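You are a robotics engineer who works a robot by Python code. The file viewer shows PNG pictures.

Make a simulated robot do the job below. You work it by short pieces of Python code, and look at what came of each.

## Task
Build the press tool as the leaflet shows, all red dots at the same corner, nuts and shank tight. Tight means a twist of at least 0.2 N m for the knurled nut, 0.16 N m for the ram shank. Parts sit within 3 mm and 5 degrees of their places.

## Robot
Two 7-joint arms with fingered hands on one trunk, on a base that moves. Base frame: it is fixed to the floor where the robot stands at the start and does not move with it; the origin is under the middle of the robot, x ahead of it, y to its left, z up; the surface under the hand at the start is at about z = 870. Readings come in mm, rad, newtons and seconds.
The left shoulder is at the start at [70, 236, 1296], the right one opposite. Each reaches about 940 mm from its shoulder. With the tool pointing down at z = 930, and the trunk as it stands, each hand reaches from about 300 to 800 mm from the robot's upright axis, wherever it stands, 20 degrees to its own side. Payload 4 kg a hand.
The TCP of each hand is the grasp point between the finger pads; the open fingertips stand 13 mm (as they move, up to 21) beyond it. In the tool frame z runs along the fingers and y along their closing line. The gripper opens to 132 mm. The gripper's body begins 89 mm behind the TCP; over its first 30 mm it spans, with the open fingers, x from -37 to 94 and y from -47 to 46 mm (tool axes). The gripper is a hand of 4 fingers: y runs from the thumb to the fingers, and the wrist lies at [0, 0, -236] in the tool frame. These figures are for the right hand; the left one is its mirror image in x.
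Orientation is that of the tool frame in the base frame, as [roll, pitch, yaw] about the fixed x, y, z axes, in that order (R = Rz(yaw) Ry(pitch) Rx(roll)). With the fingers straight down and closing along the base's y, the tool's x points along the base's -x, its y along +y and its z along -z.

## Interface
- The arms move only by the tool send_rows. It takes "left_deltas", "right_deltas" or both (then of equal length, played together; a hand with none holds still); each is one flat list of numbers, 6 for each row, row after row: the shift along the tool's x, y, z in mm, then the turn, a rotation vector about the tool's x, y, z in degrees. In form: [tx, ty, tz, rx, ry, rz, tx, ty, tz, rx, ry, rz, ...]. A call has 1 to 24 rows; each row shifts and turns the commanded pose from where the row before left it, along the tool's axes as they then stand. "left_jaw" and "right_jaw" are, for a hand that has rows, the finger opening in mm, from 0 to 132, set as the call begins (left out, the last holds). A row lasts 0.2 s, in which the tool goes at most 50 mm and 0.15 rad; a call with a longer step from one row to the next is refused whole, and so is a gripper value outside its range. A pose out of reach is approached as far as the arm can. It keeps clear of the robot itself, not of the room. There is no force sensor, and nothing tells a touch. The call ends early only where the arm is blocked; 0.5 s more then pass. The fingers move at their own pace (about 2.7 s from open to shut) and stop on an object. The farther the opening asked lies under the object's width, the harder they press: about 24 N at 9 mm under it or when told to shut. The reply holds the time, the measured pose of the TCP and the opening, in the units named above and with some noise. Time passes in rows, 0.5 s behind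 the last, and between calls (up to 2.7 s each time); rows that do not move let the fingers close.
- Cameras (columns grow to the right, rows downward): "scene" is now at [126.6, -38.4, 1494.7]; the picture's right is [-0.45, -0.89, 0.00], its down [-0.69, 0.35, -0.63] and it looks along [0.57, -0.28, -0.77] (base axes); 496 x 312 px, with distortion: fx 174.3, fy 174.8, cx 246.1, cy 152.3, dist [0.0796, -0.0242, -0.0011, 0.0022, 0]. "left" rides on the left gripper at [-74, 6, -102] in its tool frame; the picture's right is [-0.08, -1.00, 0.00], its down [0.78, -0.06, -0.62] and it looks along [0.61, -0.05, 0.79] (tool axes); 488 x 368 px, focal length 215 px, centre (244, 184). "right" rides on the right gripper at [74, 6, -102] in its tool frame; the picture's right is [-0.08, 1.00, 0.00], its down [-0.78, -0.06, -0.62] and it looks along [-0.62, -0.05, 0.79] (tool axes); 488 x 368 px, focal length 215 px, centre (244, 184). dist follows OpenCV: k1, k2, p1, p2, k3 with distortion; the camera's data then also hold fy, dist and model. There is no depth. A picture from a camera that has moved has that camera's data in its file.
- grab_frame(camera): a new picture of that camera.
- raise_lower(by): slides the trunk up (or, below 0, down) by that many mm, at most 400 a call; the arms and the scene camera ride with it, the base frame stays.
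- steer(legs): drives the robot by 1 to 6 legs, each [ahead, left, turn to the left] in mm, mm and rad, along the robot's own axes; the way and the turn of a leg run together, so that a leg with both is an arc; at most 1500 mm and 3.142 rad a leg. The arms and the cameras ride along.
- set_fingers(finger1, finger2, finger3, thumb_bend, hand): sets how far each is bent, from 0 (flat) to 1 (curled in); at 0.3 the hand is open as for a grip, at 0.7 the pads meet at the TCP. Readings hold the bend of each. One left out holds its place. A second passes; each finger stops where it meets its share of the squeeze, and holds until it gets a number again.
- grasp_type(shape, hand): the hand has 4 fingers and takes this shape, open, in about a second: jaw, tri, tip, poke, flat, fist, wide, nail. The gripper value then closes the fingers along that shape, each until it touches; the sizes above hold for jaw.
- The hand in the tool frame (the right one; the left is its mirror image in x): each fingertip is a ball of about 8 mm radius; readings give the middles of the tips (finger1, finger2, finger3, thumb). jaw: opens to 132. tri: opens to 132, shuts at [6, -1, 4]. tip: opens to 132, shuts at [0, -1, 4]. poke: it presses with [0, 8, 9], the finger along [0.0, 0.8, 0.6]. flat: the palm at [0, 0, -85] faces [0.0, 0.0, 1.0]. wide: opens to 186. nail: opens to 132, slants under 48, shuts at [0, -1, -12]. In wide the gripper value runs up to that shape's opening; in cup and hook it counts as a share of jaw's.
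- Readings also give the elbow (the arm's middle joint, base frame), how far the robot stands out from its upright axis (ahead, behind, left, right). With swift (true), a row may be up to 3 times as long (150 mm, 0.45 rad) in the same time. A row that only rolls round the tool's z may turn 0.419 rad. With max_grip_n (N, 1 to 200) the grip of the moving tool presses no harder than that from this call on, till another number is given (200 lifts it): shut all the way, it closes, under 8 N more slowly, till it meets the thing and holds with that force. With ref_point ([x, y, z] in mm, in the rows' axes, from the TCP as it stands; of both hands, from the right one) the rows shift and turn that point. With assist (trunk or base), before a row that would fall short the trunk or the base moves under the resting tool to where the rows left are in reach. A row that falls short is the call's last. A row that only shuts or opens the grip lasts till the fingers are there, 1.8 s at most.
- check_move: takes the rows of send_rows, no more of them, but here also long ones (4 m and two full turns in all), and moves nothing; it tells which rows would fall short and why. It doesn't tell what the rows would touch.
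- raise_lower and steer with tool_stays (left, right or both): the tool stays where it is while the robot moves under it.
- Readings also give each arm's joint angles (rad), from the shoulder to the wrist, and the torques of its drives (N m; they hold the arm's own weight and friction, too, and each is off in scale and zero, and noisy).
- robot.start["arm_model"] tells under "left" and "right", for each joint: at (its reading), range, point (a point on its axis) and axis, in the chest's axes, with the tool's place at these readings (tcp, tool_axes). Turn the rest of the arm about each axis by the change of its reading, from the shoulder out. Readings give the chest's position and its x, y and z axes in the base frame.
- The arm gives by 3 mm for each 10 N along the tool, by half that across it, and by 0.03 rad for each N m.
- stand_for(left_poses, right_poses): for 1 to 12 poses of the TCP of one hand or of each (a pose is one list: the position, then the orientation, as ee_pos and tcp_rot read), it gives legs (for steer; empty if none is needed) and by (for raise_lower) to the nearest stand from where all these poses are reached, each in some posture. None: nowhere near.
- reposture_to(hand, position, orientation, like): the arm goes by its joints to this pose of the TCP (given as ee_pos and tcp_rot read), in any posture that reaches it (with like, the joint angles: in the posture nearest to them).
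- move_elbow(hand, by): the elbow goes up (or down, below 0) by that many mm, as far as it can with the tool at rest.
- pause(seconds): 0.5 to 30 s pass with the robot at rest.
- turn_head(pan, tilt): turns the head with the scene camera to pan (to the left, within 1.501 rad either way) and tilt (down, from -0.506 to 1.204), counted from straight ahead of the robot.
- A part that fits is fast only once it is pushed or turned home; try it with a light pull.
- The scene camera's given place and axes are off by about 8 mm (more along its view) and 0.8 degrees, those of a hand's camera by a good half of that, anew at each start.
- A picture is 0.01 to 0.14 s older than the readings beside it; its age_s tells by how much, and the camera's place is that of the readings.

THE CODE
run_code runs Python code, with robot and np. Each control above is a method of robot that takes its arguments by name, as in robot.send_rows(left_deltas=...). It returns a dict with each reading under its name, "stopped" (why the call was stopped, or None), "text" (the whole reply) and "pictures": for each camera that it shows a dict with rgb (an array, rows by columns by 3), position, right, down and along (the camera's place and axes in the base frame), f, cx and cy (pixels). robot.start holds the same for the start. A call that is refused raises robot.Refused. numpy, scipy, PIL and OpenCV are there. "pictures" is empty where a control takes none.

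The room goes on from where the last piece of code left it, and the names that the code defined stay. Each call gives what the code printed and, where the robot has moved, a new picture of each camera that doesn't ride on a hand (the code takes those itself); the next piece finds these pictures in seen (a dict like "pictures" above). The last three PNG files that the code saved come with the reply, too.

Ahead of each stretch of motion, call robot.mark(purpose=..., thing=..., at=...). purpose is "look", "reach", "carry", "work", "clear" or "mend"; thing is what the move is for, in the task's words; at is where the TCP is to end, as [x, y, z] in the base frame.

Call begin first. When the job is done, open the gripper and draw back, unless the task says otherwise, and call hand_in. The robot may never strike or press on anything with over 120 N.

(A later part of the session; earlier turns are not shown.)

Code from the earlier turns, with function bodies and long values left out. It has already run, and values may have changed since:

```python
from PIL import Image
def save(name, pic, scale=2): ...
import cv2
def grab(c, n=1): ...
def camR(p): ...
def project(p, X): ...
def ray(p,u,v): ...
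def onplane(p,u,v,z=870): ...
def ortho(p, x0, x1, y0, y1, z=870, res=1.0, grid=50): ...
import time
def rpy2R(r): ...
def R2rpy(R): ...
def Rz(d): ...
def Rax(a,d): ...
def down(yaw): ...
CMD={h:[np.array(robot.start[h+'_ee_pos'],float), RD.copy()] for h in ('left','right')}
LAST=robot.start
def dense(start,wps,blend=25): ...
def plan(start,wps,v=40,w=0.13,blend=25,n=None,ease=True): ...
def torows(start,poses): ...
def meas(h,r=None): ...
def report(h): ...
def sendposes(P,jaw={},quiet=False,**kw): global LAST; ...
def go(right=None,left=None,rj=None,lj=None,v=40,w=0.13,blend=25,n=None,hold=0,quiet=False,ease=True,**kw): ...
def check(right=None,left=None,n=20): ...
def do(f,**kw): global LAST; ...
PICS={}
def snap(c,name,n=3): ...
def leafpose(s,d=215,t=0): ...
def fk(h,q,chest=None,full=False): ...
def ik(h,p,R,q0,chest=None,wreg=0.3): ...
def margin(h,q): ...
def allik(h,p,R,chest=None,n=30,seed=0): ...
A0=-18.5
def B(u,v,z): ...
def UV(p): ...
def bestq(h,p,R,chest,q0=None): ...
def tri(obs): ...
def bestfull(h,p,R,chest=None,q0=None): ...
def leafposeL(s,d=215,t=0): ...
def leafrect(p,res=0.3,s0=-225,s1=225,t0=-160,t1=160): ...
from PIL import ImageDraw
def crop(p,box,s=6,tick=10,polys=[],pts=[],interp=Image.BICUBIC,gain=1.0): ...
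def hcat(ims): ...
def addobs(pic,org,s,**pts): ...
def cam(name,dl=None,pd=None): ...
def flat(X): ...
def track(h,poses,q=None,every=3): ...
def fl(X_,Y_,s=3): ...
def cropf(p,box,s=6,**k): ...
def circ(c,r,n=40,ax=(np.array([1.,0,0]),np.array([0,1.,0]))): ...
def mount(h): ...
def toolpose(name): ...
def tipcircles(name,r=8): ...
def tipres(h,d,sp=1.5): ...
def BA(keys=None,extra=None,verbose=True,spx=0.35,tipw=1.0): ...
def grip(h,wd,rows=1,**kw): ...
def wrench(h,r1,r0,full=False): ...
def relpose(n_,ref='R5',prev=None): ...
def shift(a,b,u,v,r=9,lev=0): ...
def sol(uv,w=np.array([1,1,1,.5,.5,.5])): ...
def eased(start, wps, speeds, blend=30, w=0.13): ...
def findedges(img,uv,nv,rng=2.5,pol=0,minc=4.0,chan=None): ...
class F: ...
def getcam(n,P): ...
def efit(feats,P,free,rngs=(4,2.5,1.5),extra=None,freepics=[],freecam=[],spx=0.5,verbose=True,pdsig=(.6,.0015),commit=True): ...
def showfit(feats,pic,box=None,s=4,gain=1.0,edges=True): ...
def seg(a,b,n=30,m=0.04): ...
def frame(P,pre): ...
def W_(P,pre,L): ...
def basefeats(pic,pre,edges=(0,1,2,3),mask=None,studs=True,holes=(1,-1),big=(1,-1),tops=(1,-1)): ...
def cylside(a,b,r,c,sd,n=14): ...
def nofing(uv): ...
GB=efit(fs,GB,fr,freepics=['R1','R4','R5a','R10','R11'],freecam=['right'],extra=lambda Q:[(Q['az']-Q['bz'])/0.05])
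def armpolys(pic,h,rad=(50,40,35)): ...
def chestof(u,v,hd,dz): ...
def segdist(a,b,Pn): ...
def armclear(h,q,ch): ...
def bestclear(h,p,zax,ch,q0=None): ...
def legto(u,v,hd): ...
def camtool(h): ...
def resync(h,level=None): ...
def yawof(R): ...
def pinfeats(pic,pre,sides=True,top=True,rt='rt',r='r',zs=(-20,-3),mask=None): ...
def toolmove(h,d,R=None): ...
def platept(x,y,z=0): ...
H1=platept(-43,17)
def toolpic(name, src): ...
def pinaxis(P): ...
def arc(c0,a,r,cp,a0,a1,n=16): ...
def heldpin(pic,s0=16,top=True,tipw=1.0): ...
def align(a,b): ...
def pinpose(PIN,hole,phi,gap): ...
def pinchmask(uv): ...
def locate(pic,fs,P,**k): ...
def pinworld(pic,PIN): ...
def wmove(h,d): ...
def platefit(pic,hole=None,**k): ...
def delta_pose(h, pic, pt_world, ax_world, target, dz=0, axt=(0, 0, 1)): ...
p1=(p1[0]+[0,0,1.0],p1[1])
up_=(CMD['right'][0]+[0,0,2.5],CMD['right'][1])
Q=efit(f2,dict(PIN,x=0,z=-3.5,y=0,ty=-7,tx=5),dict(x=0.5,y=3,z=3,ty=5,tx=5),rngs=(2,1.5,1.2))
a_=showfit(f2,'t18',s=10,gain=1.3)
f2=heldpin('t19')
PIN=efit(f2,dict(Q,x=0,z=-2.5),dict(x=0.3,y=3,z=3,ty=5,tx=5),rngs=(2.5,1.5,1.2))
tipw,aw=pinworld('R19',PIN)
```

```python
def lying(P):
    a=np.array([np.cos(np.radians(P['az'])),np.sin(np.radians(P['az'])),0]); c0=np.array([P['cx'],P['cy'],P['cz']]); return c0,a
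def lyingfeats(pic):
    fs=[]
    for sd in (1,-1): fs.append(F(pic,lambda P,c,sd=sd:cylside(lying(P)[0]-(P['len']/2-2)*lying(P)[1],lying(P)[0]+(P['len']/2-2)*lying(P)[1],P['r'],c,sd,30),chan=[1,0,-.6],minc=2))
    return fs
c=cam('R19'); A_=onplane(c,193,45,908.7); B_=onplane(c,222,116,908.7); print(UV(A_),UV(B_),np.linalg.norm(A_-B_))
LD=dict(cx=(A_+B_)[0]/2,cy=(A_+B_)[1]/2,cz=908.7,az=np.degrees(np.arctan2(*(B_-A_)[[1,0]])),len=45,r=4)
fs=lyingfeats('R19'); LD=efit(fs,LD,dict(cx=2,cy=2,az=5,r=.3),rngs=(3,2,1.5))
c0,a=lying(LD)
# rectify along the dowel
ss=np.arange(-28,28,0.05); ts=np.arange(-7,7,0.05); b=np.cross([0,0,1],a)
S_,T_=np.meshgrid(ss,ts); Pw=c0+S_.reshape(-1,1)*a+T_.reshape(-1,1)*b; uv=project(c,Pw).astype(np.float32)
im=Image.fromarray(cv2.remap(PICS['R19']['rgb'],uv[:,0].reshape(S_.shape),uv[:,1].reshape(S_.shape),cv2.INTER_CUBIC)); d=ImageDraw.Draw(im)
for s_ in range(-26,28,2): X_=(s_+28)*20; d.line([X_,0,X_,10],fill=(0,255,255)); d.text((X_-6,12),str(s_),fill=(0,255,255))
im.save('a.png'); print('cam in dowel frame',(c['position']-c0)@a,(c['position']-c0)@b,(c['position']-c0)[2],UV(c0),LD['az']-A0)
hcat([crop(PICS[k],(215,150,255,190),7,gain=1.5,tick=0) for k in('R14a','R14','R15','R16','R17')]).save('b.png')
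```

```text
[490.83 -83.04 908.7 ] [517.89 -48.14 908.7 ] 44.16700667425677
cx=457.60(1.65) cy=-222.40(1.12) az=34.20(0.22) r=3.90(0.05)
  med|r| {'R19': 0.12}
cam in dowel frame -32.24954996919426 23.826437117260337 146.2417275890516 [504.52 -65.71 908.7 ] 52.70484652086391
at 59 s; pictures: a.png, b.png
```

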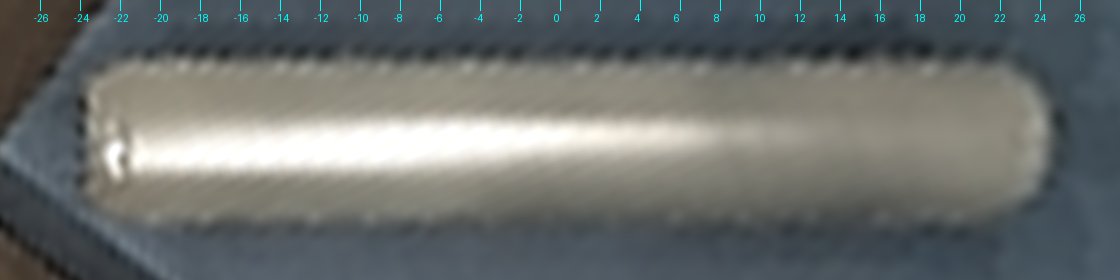

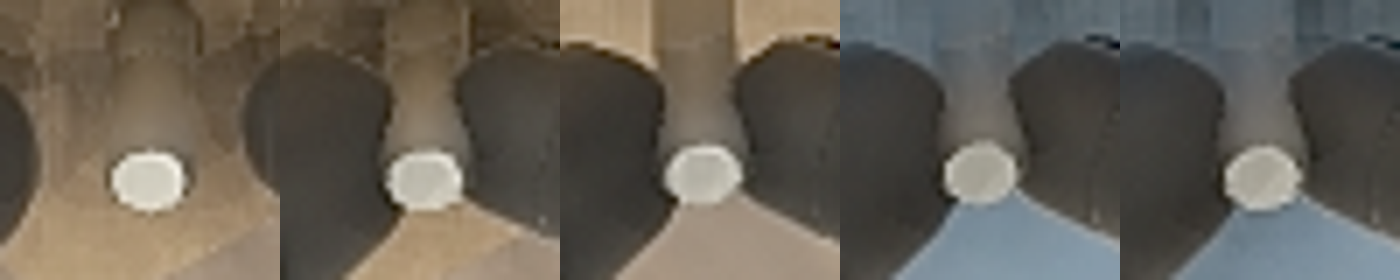

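```python
def rackfeats(pic,mask=None,ends=True):
    fs=[]
    # rack frame: origin at first hole, top face; x toward +v
    for sd in (1,-1): fs.append(F(pic,lambda P,c,sd=sd:W_(P,'k',seg((-150,sd*P['kW']/2,0),(P['kE'],sd*P['kW']/2,0),90)),mask,w=0.6,chan=[1,.6,0],minc=6))
    if ends: fs.append(F(pic,lambda P,c:W_(P,'k',seg((P['kE'],-P['kW']/2,0),(P['kE'],P['kW']/2,0),40)),mask,w=0.6,chan=[1,.6,0],minc=6))
    return fs
rk=B(466,-233.8,909.5)
GB.update(kx=rk[0],ky=rk[1],kz=909.5,kyaw=A0+90,kW=60,kE=24,kr=4.5,dt=24.5,rt=3)
def m13(uv):
    u,v=uv.T; return pinchmask(uv)&~((v<70)&(u<160))&(v<158)|((u>215)&(u<250)&(v>178)&(v<200))
fs=basefeats('R4','a',mask=nofing)+basefeats('R5a','a',mask=nofing)+basefeats('R1','a',mask=nofing,big=(-1,))+basefeats('R10','b',mask=nofing)+basefeats('R11','b',mask=nofing)+basefeats('R12','b',mask=nofing,big=(-1,),studs=False)
fs+=basefeats('R13','b',mask=lambda uv:(uv[:,0]<308)&(uv[:,0]>170),big=(-1,),studs=False)
for k in('R16','R17','R18','R19'): fs+=basefeats(k,'b',mask=pinchmask,holes=((-1,) if k=='R19' else ()),big=(-1,),studs=False)
fs+=rackfeats('R12',nofing)+rackfeats('R13',m13)+rackfeats('R15',m13)
fs.append(F('R15',lambda P,c:arc(W_(P,'k',(0,0,0)),np.array([0,0,1.]),P['kr'],c,-95,95,20)))
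for k in('R12','R13'):
    for i in (0,1): fs.append(F(k,lambda P,c,i=i:W_(P,'k',circ((-45*i+P[f'ox{i}'],P[f'oy{i}'],P['dt']),P['rt'],28)),pol=1))
fs.append(F('R14a',lambda P,c:W_(P,'k',circ((P['ox0'],P['oy0'],P['dt']),P['rt'],28)),pol=1))
fs+=rackfeats('R14a',m13)
GB.update(ox0=0,oy0=0,ox1=0,oy1=0)
fr={k:3 for k in ('ax','ay','az','ayaw','bx','by','bz','byaw','kx','ky','kz','kyaw','kW','kE','kr','dt','rt')}; fr.update({k:0.25 for k in('ox0','oy0','ox1','oy1')})
t0=time.time()
GB=efit(fs,GB,fr,rngs=(3,2,1.5),freepics=['R1','R4','R5a','R10','R11','R12','R13','R14a','R15','R16','R17','R18','R19'],freecam=['right'],extra=lambda Q:[(Q['az']-Q['bz'])/0.05],pdsig=(.5,.0012))
print(time.time()-t0)
P,R=toolpose('R14a'); print('dowel top in tool at grasp',R.T@(W_(GB,'k',(GB['ox0'],GB['oy0'],GB['dt']))-P))
hcat([showfit(fs,'R13',box=(100,0,320,200),s=3),showfit(fs,'R15',box=(100,0,320,200),s=3)]).save('a.png'); showfit(fs,'R12',box=(100,0,320,200),s=4).save('b.png')
```

```text
ax=583.00(0.53) ay=-648.14(0.47) az=904.06(0.84) ayaw=-16.22(0.11) bx=522.22(0.40) by=-162.78(0.43) bz=904.06(0.84) byaw=71.71(0.10) kx=368.40(0.49) ky=-369.73(0.47) kz=909.24(1.08) kyaw=72.15(0.11) kW=60.44(0.28) kE=25.14(0.25) kr=4.53(0.15) dt=24.16(0.39) rt=2.94(0.04) ox0=0.07(0.18) oy0=0.01(0.14) ox1=-0.12(0.20) oy1=0.04(0.13)
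  R1 [0.04 0.2  0.11] [0.01 0.01 0.01]
  R4 [ 0.1  -0.52 -0.27] [-0.02  0.01 -0.  ]
  R5a [-0.14  0.31 -0.23] [ 0.02  0.04 -0.01]
  R10 [-0.09 -0.26 -0.01] [-0.01 -0.   -0.04]
  R11 [-0.12 -0.46 -0.03] [-0.02 -0.    0.03]
  R12 [-0.17 -0.74  0.45] [ 0.04 -0.03  0.02]
  R13 [ 0.24 -0.1  -0.03] [-0.04 -0.    0.01]
  R14a [ 0.12  0.95 -0.3 ] [0.03 0.01 0.02]
  R15 [-0.28  0.32  0.59] [ 0.02 -0.    0.01]
  R16 [ 0.11 -0.15  0.43] [ 0.   -0.03 -0.02]
  R17 [ 0.24  0.52 -0.49] [0.01 0.02 0.05]
  R18 [-0.06  0.01 -0.12] [-0.    0.01  0.01]
  R19 [ 0.   -0.07 -0.05] [ 0.02 -0.02 -0.05]
  right [ 4.08  2.07 -3.89] [ 0.01  0.22 -0.53] sd [0.39 0.55 0.75] [0.04 0.07 0.08]
  med|r| {'R1': 0.12, 'R10': 0.14, 'R11': 0.15, 'R12': 0.09, 'R13': 0.1, 'R14a': 0.09, 'R15': 0.07, 'R16': 0.07, 'R17': 0.09, 'R18': 0.08, 'R19': 0.1, 'R4': 0.13, 'R5a': 0.13}
27.383580923080444
dowel top in tool at grasp [ 0.71  0.03 -3.44]
at 59 s; pictures: a.png, b.png
```

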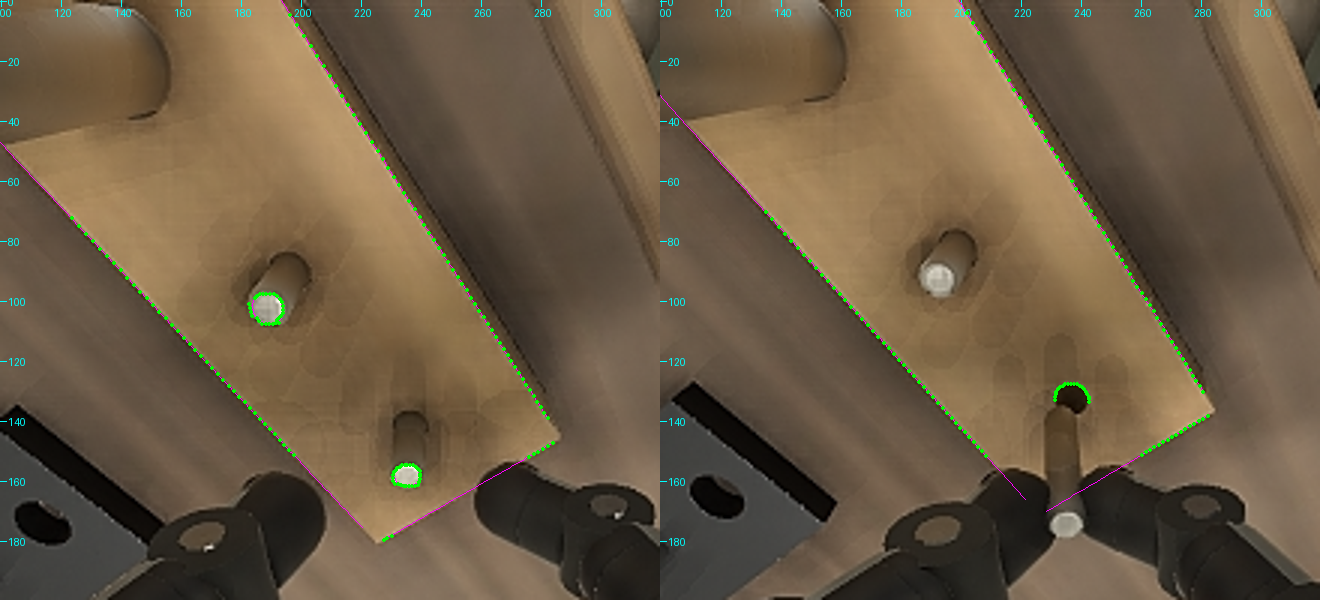

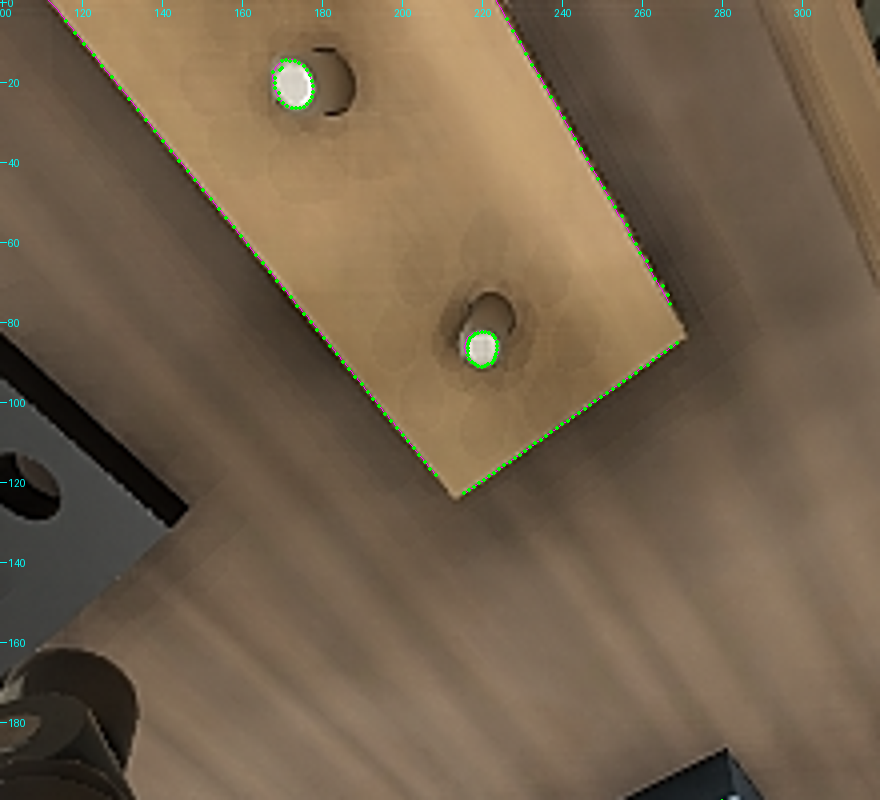

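```python
ZP=GB['bz']; H1=platept(-43,17); H2=platept(43,-17)
LD['cz']=ZP+4; fs=lyingfeats('R19'); LD=efit(fs,LD,dict(cx=1,cy=1,az=5),rngs=(2,1.5))
c=cam('R19'); c0,a=lying(LD)
UPV=np.array([0,0,1.])
def slantR(a,t):
    z=np.sin(np.radians(t))*a-np.cos(np.radians(t))*UPV; x=np.cos(np.radians(t))*a+np.sin(np.radians(t))*UPV
    return np.stack([x,np.cross(z,x),z],1)
PF=Rax([1,0,0],4.5)   # pinch frame in tool: z' leans to the thumb
print(PF[:,2])
PC=np.array([0,-1.3,4.2])
Rp=slantR(a,45)@PF.T
gp=c0-14*a+[0,0,3.7]; pick=(gp-Rp@PC,Rp); print(UV(pick[0]))
pre=(pick[0]+[0,0,28],Rp)
for sgn in (1,-1):
    mid=(B(500,-70,985),Rax(np.cross(UPV,a),-22)@down(A0+38+sgn*97))
    print('dir',sgn); track('right',plan(CMD['right'],[mid,pre,pick]),every=6)
wl=[(B(590,310,1040),down(A0+105)),(B(535,130,968),down(A0+90))]
track('left',plan(CMD['left'],wl))
```

```text
cx=457.70(0.82) cy=-222.55(0.57) az=34.51(0.21)
  med|r| {'R19': 0.08}
[ 0.   -0.08  1.  ]
[495.19 -80.   914.79]
dir 1
0 [529. -32. 951.] err 0.0 [ 1.49  0.33 -1.97  1.71 -1.09 -0.09  0.43] m 0.37 elbow [ 418. -287. 1379.]
6 [516. -49. 966.] err 0.0 [ 1.59  0.46 -2.09  1.95 -0.91 -0.26 -0.25] m 0.48 elbow [ 397. -327. 1408.]
12 [502. -67. 982.] err 0.0 [ 1.67  0.65 -2.21  2.09 -0.65 -0.29 -1.15] m 0.35 elbow [ 356. -379. 1427.]
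18 [498. -74. 970.] err 0.0 [ 1.65  0.73 -2.37  2.16 -0.34 -0.48 -2.08] m 0.20 elbow [ 333. -400. 1416.]
24 [496. -78. 951.] err 14.6 [ 1.63  0.73 -2.57  2.12  0.05 -0.44 -3.  ] m 0.00 elbow [ 328. -404. 1408.]
28 [495. -80. 915.] err 62.3 [ 1.64  0.55 -2.57  2.04 -0.08 -0.48 -3.  ] m 0.00 elbow [ 374. -359. 1410.]
dir -1
0 [529. -32. 951.] err 0.0 [ 1.48  0.35 -1.95  1.7  -1.1  -0.08  0.52] m 0.36 elbow [ 416. -291. 1375.]
6 [515. -50. 967.] err 0.0 [ 1.39  0.59 -1.81  1.86 -1.05 -0.15  1.15] m 0.42 elbow [ 367. -358. 1355.]
12 [502. -67. 983.] err 0.0 [ 1.29  0.79 -1.71  2.05 -0.96 -0.33  1.83] m 0.46 elbow [ 311. -407. 1339.]
18 [497. -75. 962.] err 0.0 [ 1.06  0.99 -1.65  2.07 -0.6  -0.3   2.21] m 0.44 elbow [ 235. -441. 1309.]
24 [495. -80. 915.] err 0.0 [ 0.79  1.03 -1.64  1.99 -0.18 -0.28  2.44] m 0.53 elbow [ 191. -440. 1272.]
0 [ 681.  401. 1077.] err 0.0 [ 1.89  1.23 -2.09  1.81 -1.1   0.04  0.02] m 0.37 elbow [ 402.  611. 1445.]
3 [ 627.  347. 1055.] err 0.0 [ 1.87  1.09 -2.12  1.94 -1.16  0.01 -0.06] m 0.31 elbow [ 438.  580. 1454.]
6 [ 577.  268. 1023.] err 0.0 [ 1.78  0.84 -2.12  2.02 -1.16 -0.04 -0.03] m 0.31 elbow [ 495.  513. 1451.]
9 [546. 165. 982.] err 0.0 [ 1.65  0.54 -2.08  1.96 -1.11 -0.11  0.06] m 0.36 elbow [ 539.  415. 1424.]
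11 [535. 130. 968.] err 0.0 [ 1.61  0.43 -2.07  1.91 -1.1  -0.13  0.07] m 0.37 elbow [ 547.  379. 1412.]
at 59 s; pictures: none, as the robot has not moved
```

```python
robot.mark(purpose='mend',thing='dowel pin',at=pick[0].round().tolist())
mid=(B(500,-70,988),Rax(np.cross(UPV,a),-22)@down(A0+38-97))
wr=[(B(520,-42,980),Rax(np.cross(UPV,a),-4)@down(A0+38-20)),mid,pre]
check(right=wr+[pick],left=wl)
go(right=wr,left=wl,rj=20,w=0.148,blend=20)
print(LAST['right_fingertips'])
snap('right','R20',4); snap('left','L20',6)
crop(PICS['R20'],(0,0,488,368),3,tick=20,gain=1.2,polys=tipcircles('R20')).save('a.png'); crop(PICS['L20'],(0,0,488,368),3,tick=20).save('b.png')
```

```text
every row is in reach
left fingertips at the last pose, as now bent (base frame): [[484.0, 1.0, 964.0], [477.0, -21.0, 964.0], [470.0, -43.0, 964.0], [620.0, -68.0, 965.0]]
right fingertips at the last pose, as now bent (base frame): [[502.0, -311.0, 944.0], [448.0, -235.0, 913.0], [475.0, -329.0, 911.0], [441.0, -225.0, 913.0]]
right t=64.2 pos [ 443.5 -233.   944. ] err [-0.7 -0.   1.2] roterr [-0.15 -0.07 -0.01] w 19.8 q [ 0.82  1.07 -1.62  2.07 -0.22 -0.31  2.48] tau [9.12, 6.97, 9.44, 5.94, 1.18, 0.19, -0.07]
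left t=64.2 pos [548.2 -43.9 969.1] err [-0.4  2.6  1.1] roterr [0.12 0.18 0.44] w 132.0 q [ 1.59  0.45 -2.05  1.92 -1.12 -0.14  0.07] tau [17.61, 0.6, 7.39, 0.97, 0.01, 0.02, 0.05]
[[22.9, 103.5, -12.2], [-0.1, 17.4, 4.5], [-23.1, 102.2, -12.2], [0.3, -20.0, 3.3]]
at 64 s; pictures: scene, a.png, b.png
```

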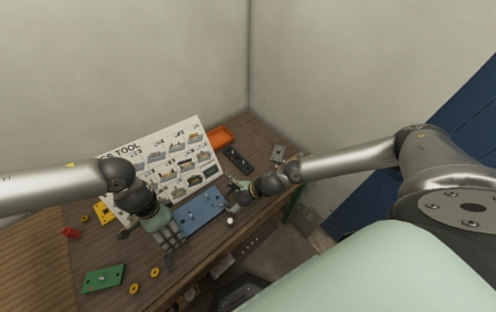

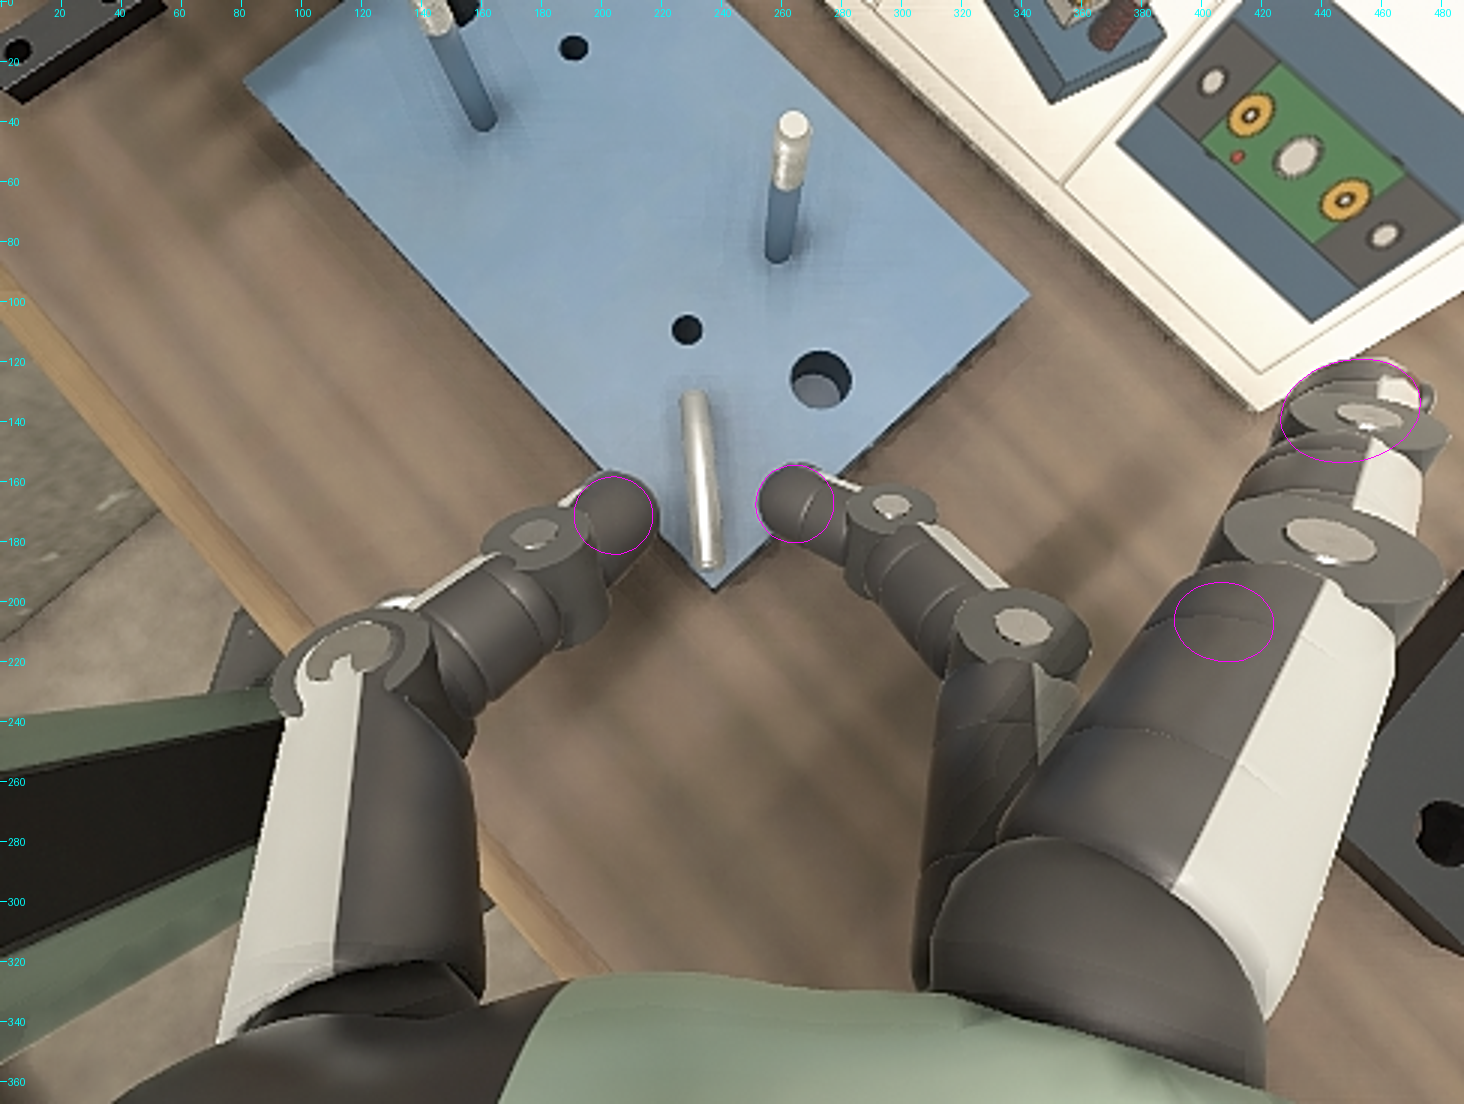

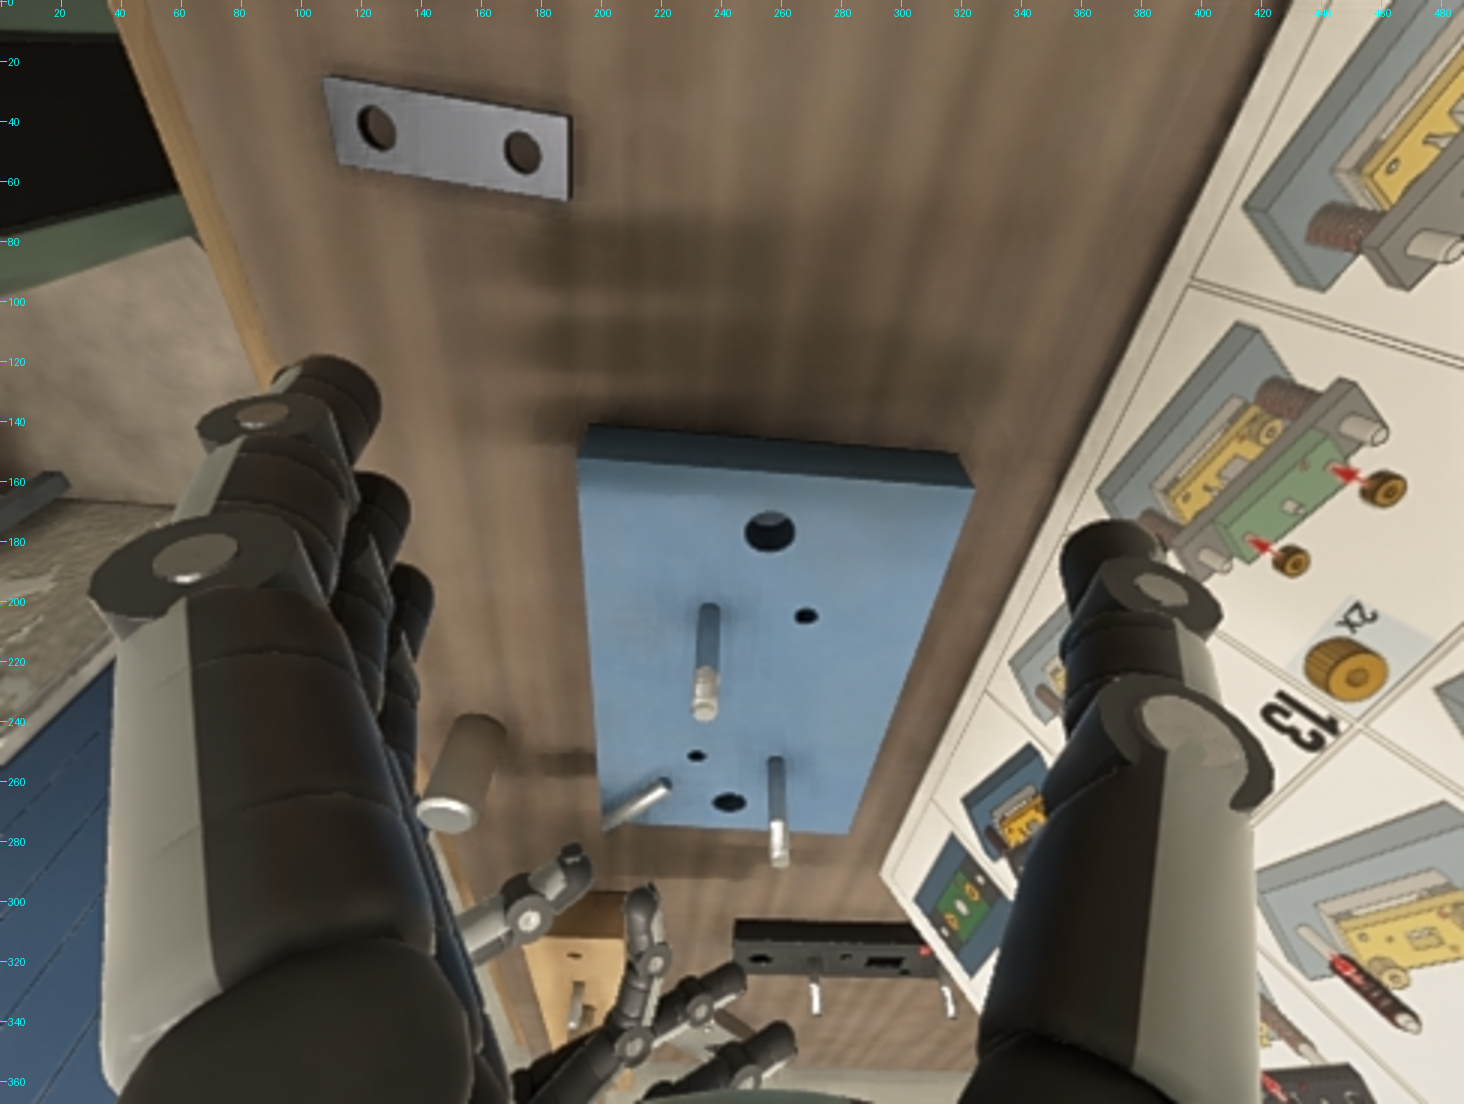

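```python
def m20(uv):
    u,v=uv.T; return (v<153)|((u>220)&(u<250))
def mL(uv):
    u,v=uv.T; return ~(((u<150)&(v>112))|((u>348)&(v>168))|(v>355))
fs=basefeats('R4','a',mask=nofing)+basefeats('R5a','a',mask=nofing)+basefeats('R1','a',mask=nofing,big=(-1,))+basefeats('R10','b',mask=nofing)+basefeats('R11','b',mask=nofing)+basefeats('R12','b',mask=nofing,big=(-1,),studs=False)
fs+=basefeats('R13','b',mask=lambda uv:(uv[:,0]<308)&(uv[:,0]>170),big=(-1,),studs=False)
for k in('R16','R17','R18','R19'): fs+=basefeats(k,'b',mask=pinchmask,holes=((-1,) if k=='R19' else ()),big=(-1,),studs=False)
fs+=basefeats('R20','b',mask=m20,big=(-1,),studs=False)
fs+=basefeats('L20','b',mask=mL,studs=False)
fr={k:3 for k in ('ax','ay','az','ayaw','bx','by','bz','byaw')}
GB=efit(fs,GB,fr,rngs=(3,2,1.5),freepics=['R1','R4','R5a','R10','R11','R12','R13','R16','R17','R18','R19','R20','L20'],freecam=['right','left'],extra=lambda Q:[(Q['az']-Q['bz'])/0.05],pdsig=(.45,.0012))
ZP=GB['bz']; H1=platept(-43,17); H2=platept(43,-17)
LD['cz']=ZP+4; f2=lyingfeats('R19')+lyingfeats('R20')+lyingfeats('L20'); LD=efit(f2,LD,dict(cx=1,cy=1,az=5,cz=1,r=.2),rngs=(2,1.5))
def tipsfrom(pic_hand,view):
    P,R=toolpose(pic_hand); c=cam(view); h=PICS[pic_hand]['hand']; out=[]
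    for t in PICS[pic_hand]['read'][h+'_fingertips']:
        C=P+R@np.array(t); w=C-c['position']; w/=np.linalg.norm(w); a_=np.cross(w,[0,0,1.]); a_/=np.linalg.norm(a_)
        out.append(project(c,circ(C,8,ax=(a_,np.cross(w,a_)))))
    return out
hcat([crop(PICS['L20'],(160,240,280,360),6,polys=tipsfrom('R20','L20')+[f.uv for f in f2 if f.pic=='L20'],gain=1.2),crop(PICS['R20'],(180,100,300,220),6,polys=tipcircles('R20')+[f.uv for f in f2 if f.pic=='R20'],gain=1.2)]).save('a.png')
```

```text
ax=583.33(0.41) ay=-648.09(0.37) az=903.75(0.58) ayaw=-16.40(0.10) bx=522.65(0.26) by=-162.44(0.26) bz=903.75(0.58) byaw=71.52(0.09)
  R1 [0.25 0.15 0.13] [-0.   -0.02  0.03]
  R4 [-0.03 -0.48 -0.14] [-0.03  0.02 -0.01]
  R5a [-0.22  0.33 -0.08] [ 0.02  0.05 -0.01]
  R10 [ 0.31 -0.33  0.13] [-0.03 -0.02 -0.05]
  R11 [ 0.12 -0.52  0.07] [-0.02 -0.02  0.02]
  R12 [-0.31 -0.16  0.28] [ 0.04 -0.03  0.02]
  R13 [0.01 0.24 0.01] [-0.02  0.03  0.03]
  R16 [ 0.09 -0.05  0.48] [ 0.01 -0.03 -0.02]
  R17 [ 0.21  0.6  -0.38] [0.02 0.02 0.05]
  R18 [-0.09  0.1  -0.03] [0.   0.01 0.01]
  R19 [-0.03  0.02  0.04] [ 0.02 -0.02 -0.05]
  R20 [ 0.18 -0.29 -0.65] [-0.03  0.01 -0.03]
  L20 [-0.51  0.38  0.16] [ 0.02  0.04 -0.02]
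  right [ 4.48  2.06 -3.28] [-0.02  0.11 -0.38] sd [0.26 0.31 0.57] [0.04 0.06 0.08]
  left [-0.94 -3.51 -0.65] [ 0.17 -0.08 -0.13] sd [0.66 0.58 0.59] [0.12 0.16 0.15]
  med|r| {'L20': 0.22, 'R1': 0.13, 'R10': 0.15, 'R11': 0.15, 'R12': 0.12, 'R13': 0.12, 'R16': 0.08, 'R17': 0.09, 'R18': 0.09, 'R19': 0.11, 'R20': 0.06, 'R4': 0.12, 'R5a': 0.14}
cx=457.47(0.83) cy=-222.21(0.56) az=33.80(0.20) cz=908.15(0.29) r=3.76(0.04)
  med|r| {'L20': 0.87, 'R19': 0.24, 'R20': 0.33}
at 64 s; pictures: a.png
```

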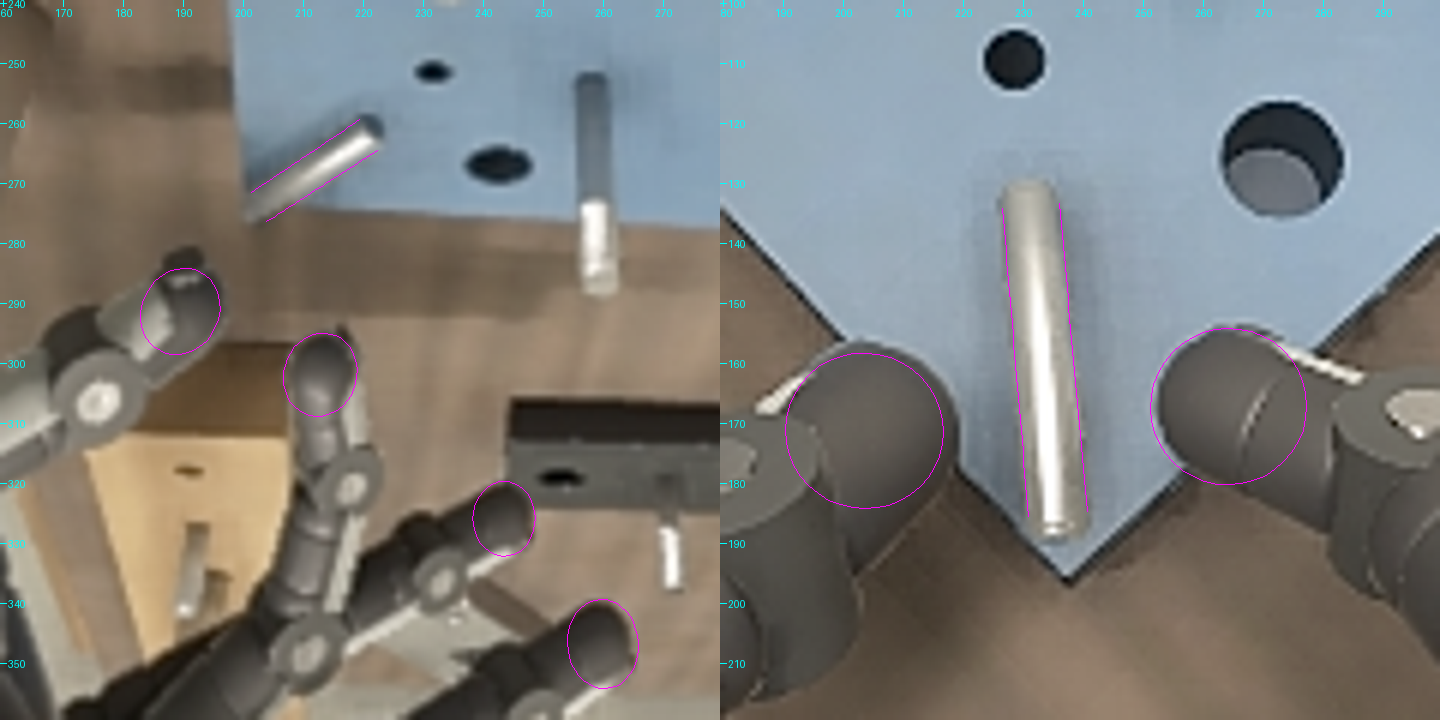

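```python
LD['cz']=ZP+4; LD['r']=3.9; f2=lyingfeats('R20'); LD=efit(f2,LD,dict(cx=1,cy=1,az=5),rngs=(2,1.5))
c=cam('R20'); c0,a=lying(LD)
e1=onplane(c,231.3,129.6,ZP+5.5); e2=onplane(c,235.8,189.0,ZP+4); print((e1-c0)@a,(e2-c0)@a)
c0=c0+a*((e1+e2)/2-c0)@a if False else c0+a*(((e1+e2)/2-c0)@a)
corner=platept(-100,60); b=np.cross(UPV,a); print('corner',(corner-c0)@a,(corner-c0)@b,UV(c0),LD['az']-A0)
off=toolpose('R20')[0]-CMD['right'][0]; print('off',off)
Rp=slantR(a,45)@PF.T
gp=c0+1*a+[0,0,6.5]
p1=(gp-Rp@PC-off,Rp)
go(right=[(p1[0]+[0,0,12],Rp),p1],v=10,rj=17,blend=8)
snap('right','R21a',3); snap('left','L21a',3)
grip('right',0,max_grip_n=4); print(LAST['right_fingertips'])
snap('right','R21',3); snap('left','L21',3)
hcat([crop(PICS['R21a'],(190,100,280,230),5,gain=1.2),crop(PICS['R21'],(190,100,280,230),5,gain=1.2),crop(PICS['L21'],(135,225,255,335),5,gain=1.2)]).save('a.png')
```

```text
cx=457.50(0.84) cy=-222.26(0.55) az=32.84(0.34)
  med|r| {'R20': 0.3}
23.58774807932454 -23.350358880778835
corner -28.50343732449129 -0.7287641826960353 [504.45 -65.51 907.75] 51.34444884618812
off [-0.48 -0.05  1.2 ]
right t=65.5 pos [ 455.9 -223.   918.6] err [-1.   1.1  2.5] roterr [ 0.25 -0.09  0.26] w 17.3 q [ 0.81  1.   -1.66  2.   -0.17 -0.34  2.48] tau [8.67, 7.79, 7.77, 4.65, 0.53, 0.01, -0.05]
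right t=66.8 pos [ 456.1 -222.4  919.8] err [-0.8  1.7  3.7] roterr [ 0.34 -0.16  0.3 ] w 0.0 q [ 0.81  1.   -1.66  2.   -0.17 -0.33  2.48] tau [8.81, 7.86, 7.67, 3.21, 0.7, -0.51, -0.08]
[[22.9, 98.8, -8.9], [-0.4, 5.1, 4.2], [-22.7, 99.4, -9.5], [0.0, -10.6, 4.5]]
at 67 s; pictures: scene, a.png
```

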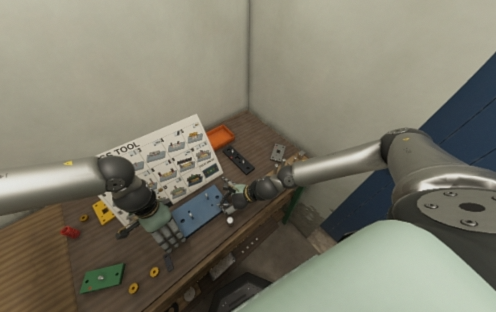

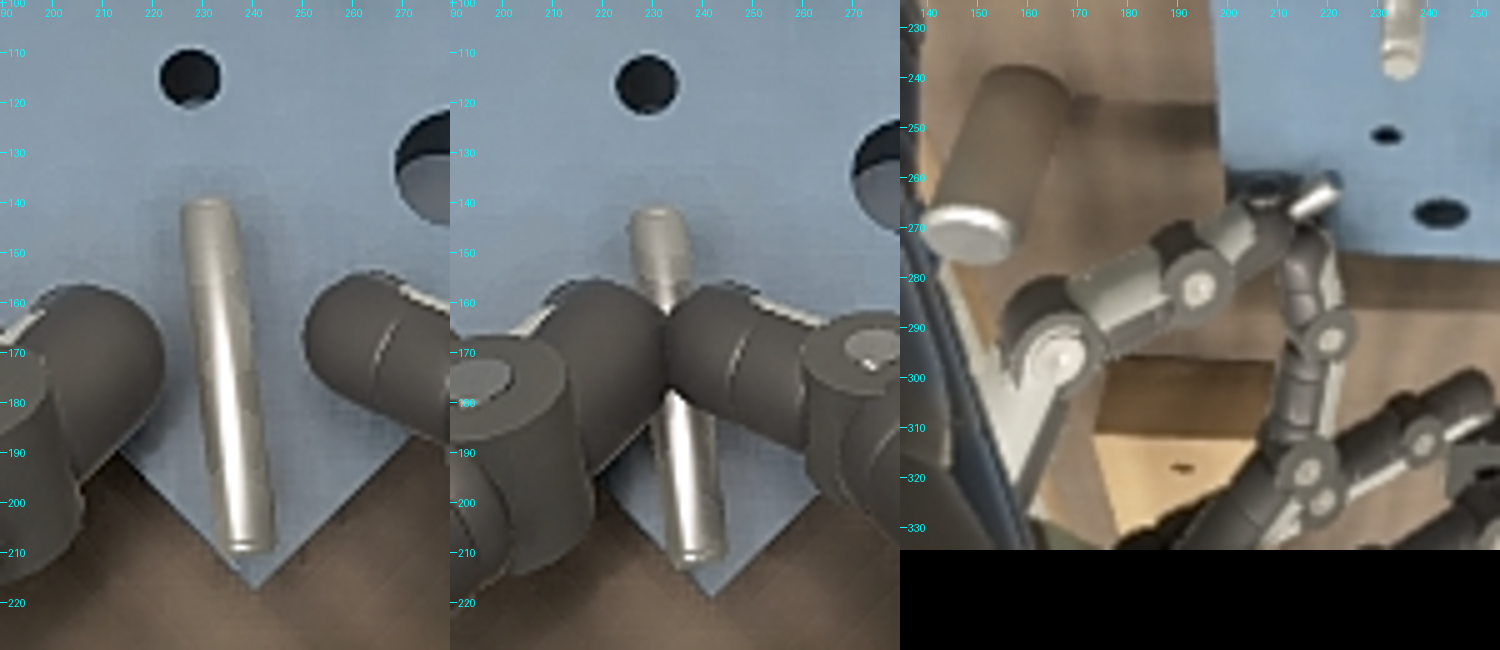

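```python
go(right=[wmove('right',-15*a-1.2*b+[0,0,0.5])],v=4)
snap('right','R22',3); snap('left','L22',3)
hcat([crop(PICS['R22'],(170,80,300,240),5,gain=1.2),crop(PICS['L22'],(135,225,255,335),6,gain=1.2)]).save('a.png')
```

```text
right t=68.3 pos [ 445.8 -232.3  919.4] err [0.9 0.9 2.8] roterr [ 0.14 -0.15  0.31] w 0.0 q [ 0.8   1.04 -1.66  2.02 -0.16 -0.31  2.46] tau [7.39, 10.59, 6.06, 3.5, 0.1, -0.4, -0.07]
at 68 s; pictures: scene, a.png
```

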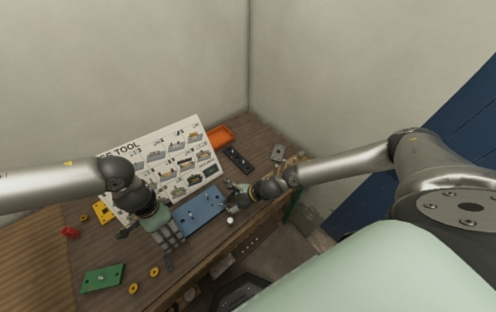

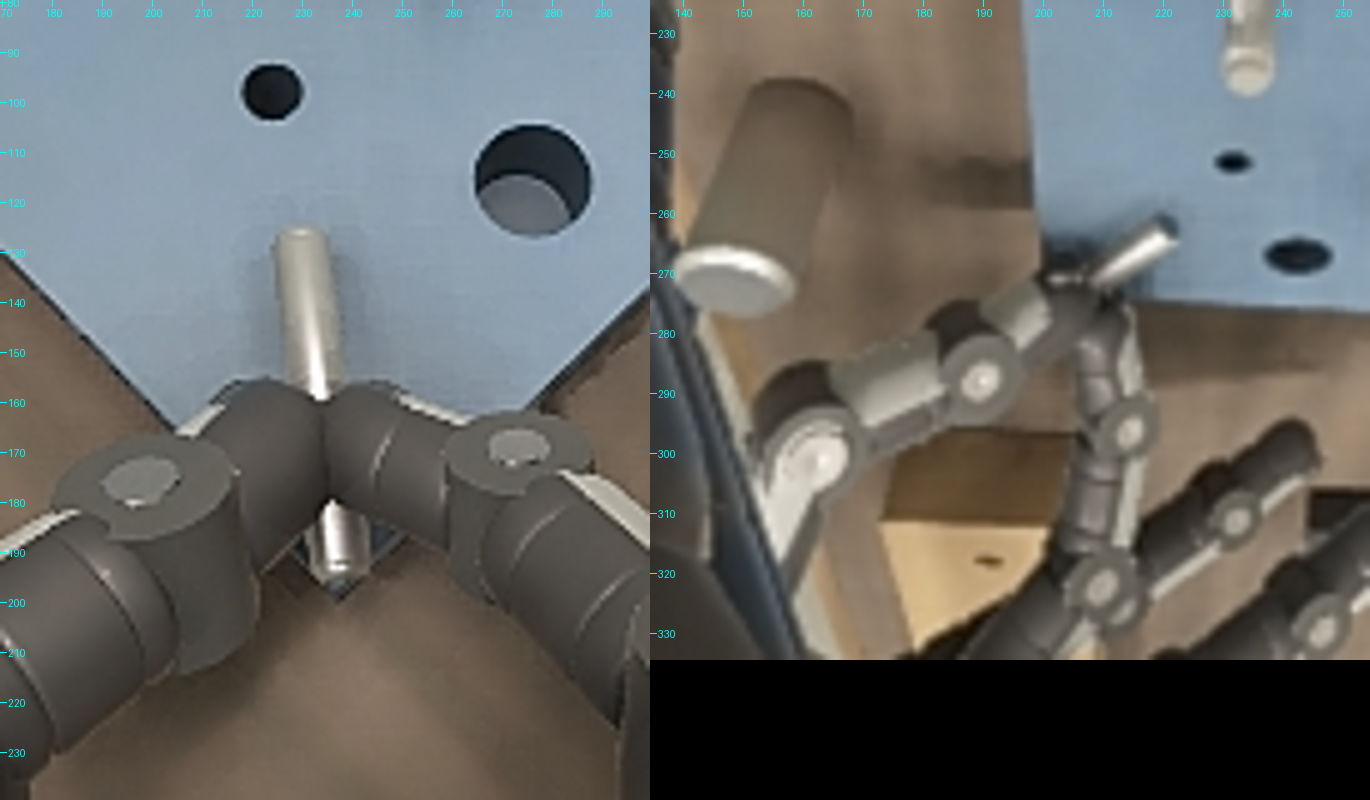

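```python
def m22(uv):
    u,v=uv.T; return (v<150)
fs=basefeats('R22','b',mask=m22,big=(-1,),studs=False); locate('R22',fs,GB)
c=cam('R22'); e1=onplane(c,229.7,124.8,ZP+5); e2=onplane(c,237.2,195.8,ZP+4); a=(e1-e2)*[1,1,0]; print(np.linalg.norm(a)); a/=np.linalg.norm(a); b=np.cross(UPV,a)
c0=(e1+e2)/2; c0[2]=ZP+4; print(UV(c0),np.degrees(np.arctan2(a[1],a[0]))-A0)
Rn=slantR(a,0)
robot.mark(purpose='mend',thing='dowel pin',at=(c0+15*a).round().tolist())
wr=[(CMD['right'][0]+[0,0,14],CMD['right'][1]),(c0+15*a+[0,0,42],Rn)]
track('right',plan(CMD['right'],wr))
go(right=wr,blend=10,w=0.145)
r=do(robot.grasp_type,shape='nail',hand='right'); print(r['right_fingertips'],r['right_bend'])
go(right=[(c0+15*a+[0,0,14],Rn)],rj=18,n=11,max_grip_n=200)
print(LAST['right_fingertips'],LAST['right_bend'])
snap('right','R23',4); snap('left','L23',4)
crop(PICS['R23'],(0,0,488,368),3,tick=20,gain=1.2,polys=tipcircles('R23')).save('a.png'); crop(PICS['L23'],(130,210,330,368),7,gain=1.2,polys=tipsfrom('R23','L23')).rotate(180).save('b.png')
```

```text
R22 [-0.36 -1.23  0.45] [-0.03 -0.06 -0.  ]
  med|r| {'R22': 0.07}
48.005086865479576
[503.22 -68.98 907.75] 51.84859707227955
0 [497. -79. 930.] err 0.0 [ 0.84  1.05 -1.64  2.05 -0.24 -0.35  2.52] m 0.47 elbow [ 195. -444. 1277.]
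3 [504. -68. 940.] err 0.0 [ 1.03  0.79 -1.52  2.   -0.96 -0.51  3.  ] m 0.00 elbow [ 285. -402. 1277.]
6 [512. -58. 949.] err 32.7 [ 0.98  0.52 -1.29  1.71 -1.47 -0.44  3.  ] m 0.00 elbow [ 340. -332. 1245.]
7 [512. -57. 950.] err 36.7 [ 1.04  0.49 -1.35  1.66 -1.47 -0.38  3.  ] m 0.00 elbow [ 354. -326. 1257.]
right t=70.0 pos [ 460.6 -223.6  943.2] err [-7.3 -6.8 -6.6] roterr [  7.33 -13.69  -0.58] w 0.0 q [ 0.72  0.6  -1.03  1.9  -1.46 -0.65  3.02] tau [13.35, 1.86, 9.53, 5.09, 0.39, -0.18, 0.03]
[[22.9, 103.0, -12.6], [0.7, 70.5, 6.2], [-23.1, 101.9, -11.6], [0.3, -70.5, 6.0]] [0.0, 0.31, 0.02, 0.33]
right t=73.6 pos [ 467.8 -217.1  915.8] err [-0.1 -0.3 -6. ] roterr [  7.35 -13.68  -0.47] w 20.9 q [ 0.81  0.62 -1.23  1.84 -1.27 -0.62  2.97] tau [13.0, 2.5, 10.56, 5.32, 0.5, -0.12, -0.05]
[[23.2, 102.7, -12.5], [0.1, 17.5, -11.0], [-23.1, 101.9, -11.6], [0.0, -20.8, -11.7]] [0.01, 0.7, 0.01, 0.53]
at 74 s; pictures: scene, a.png, b.png
```

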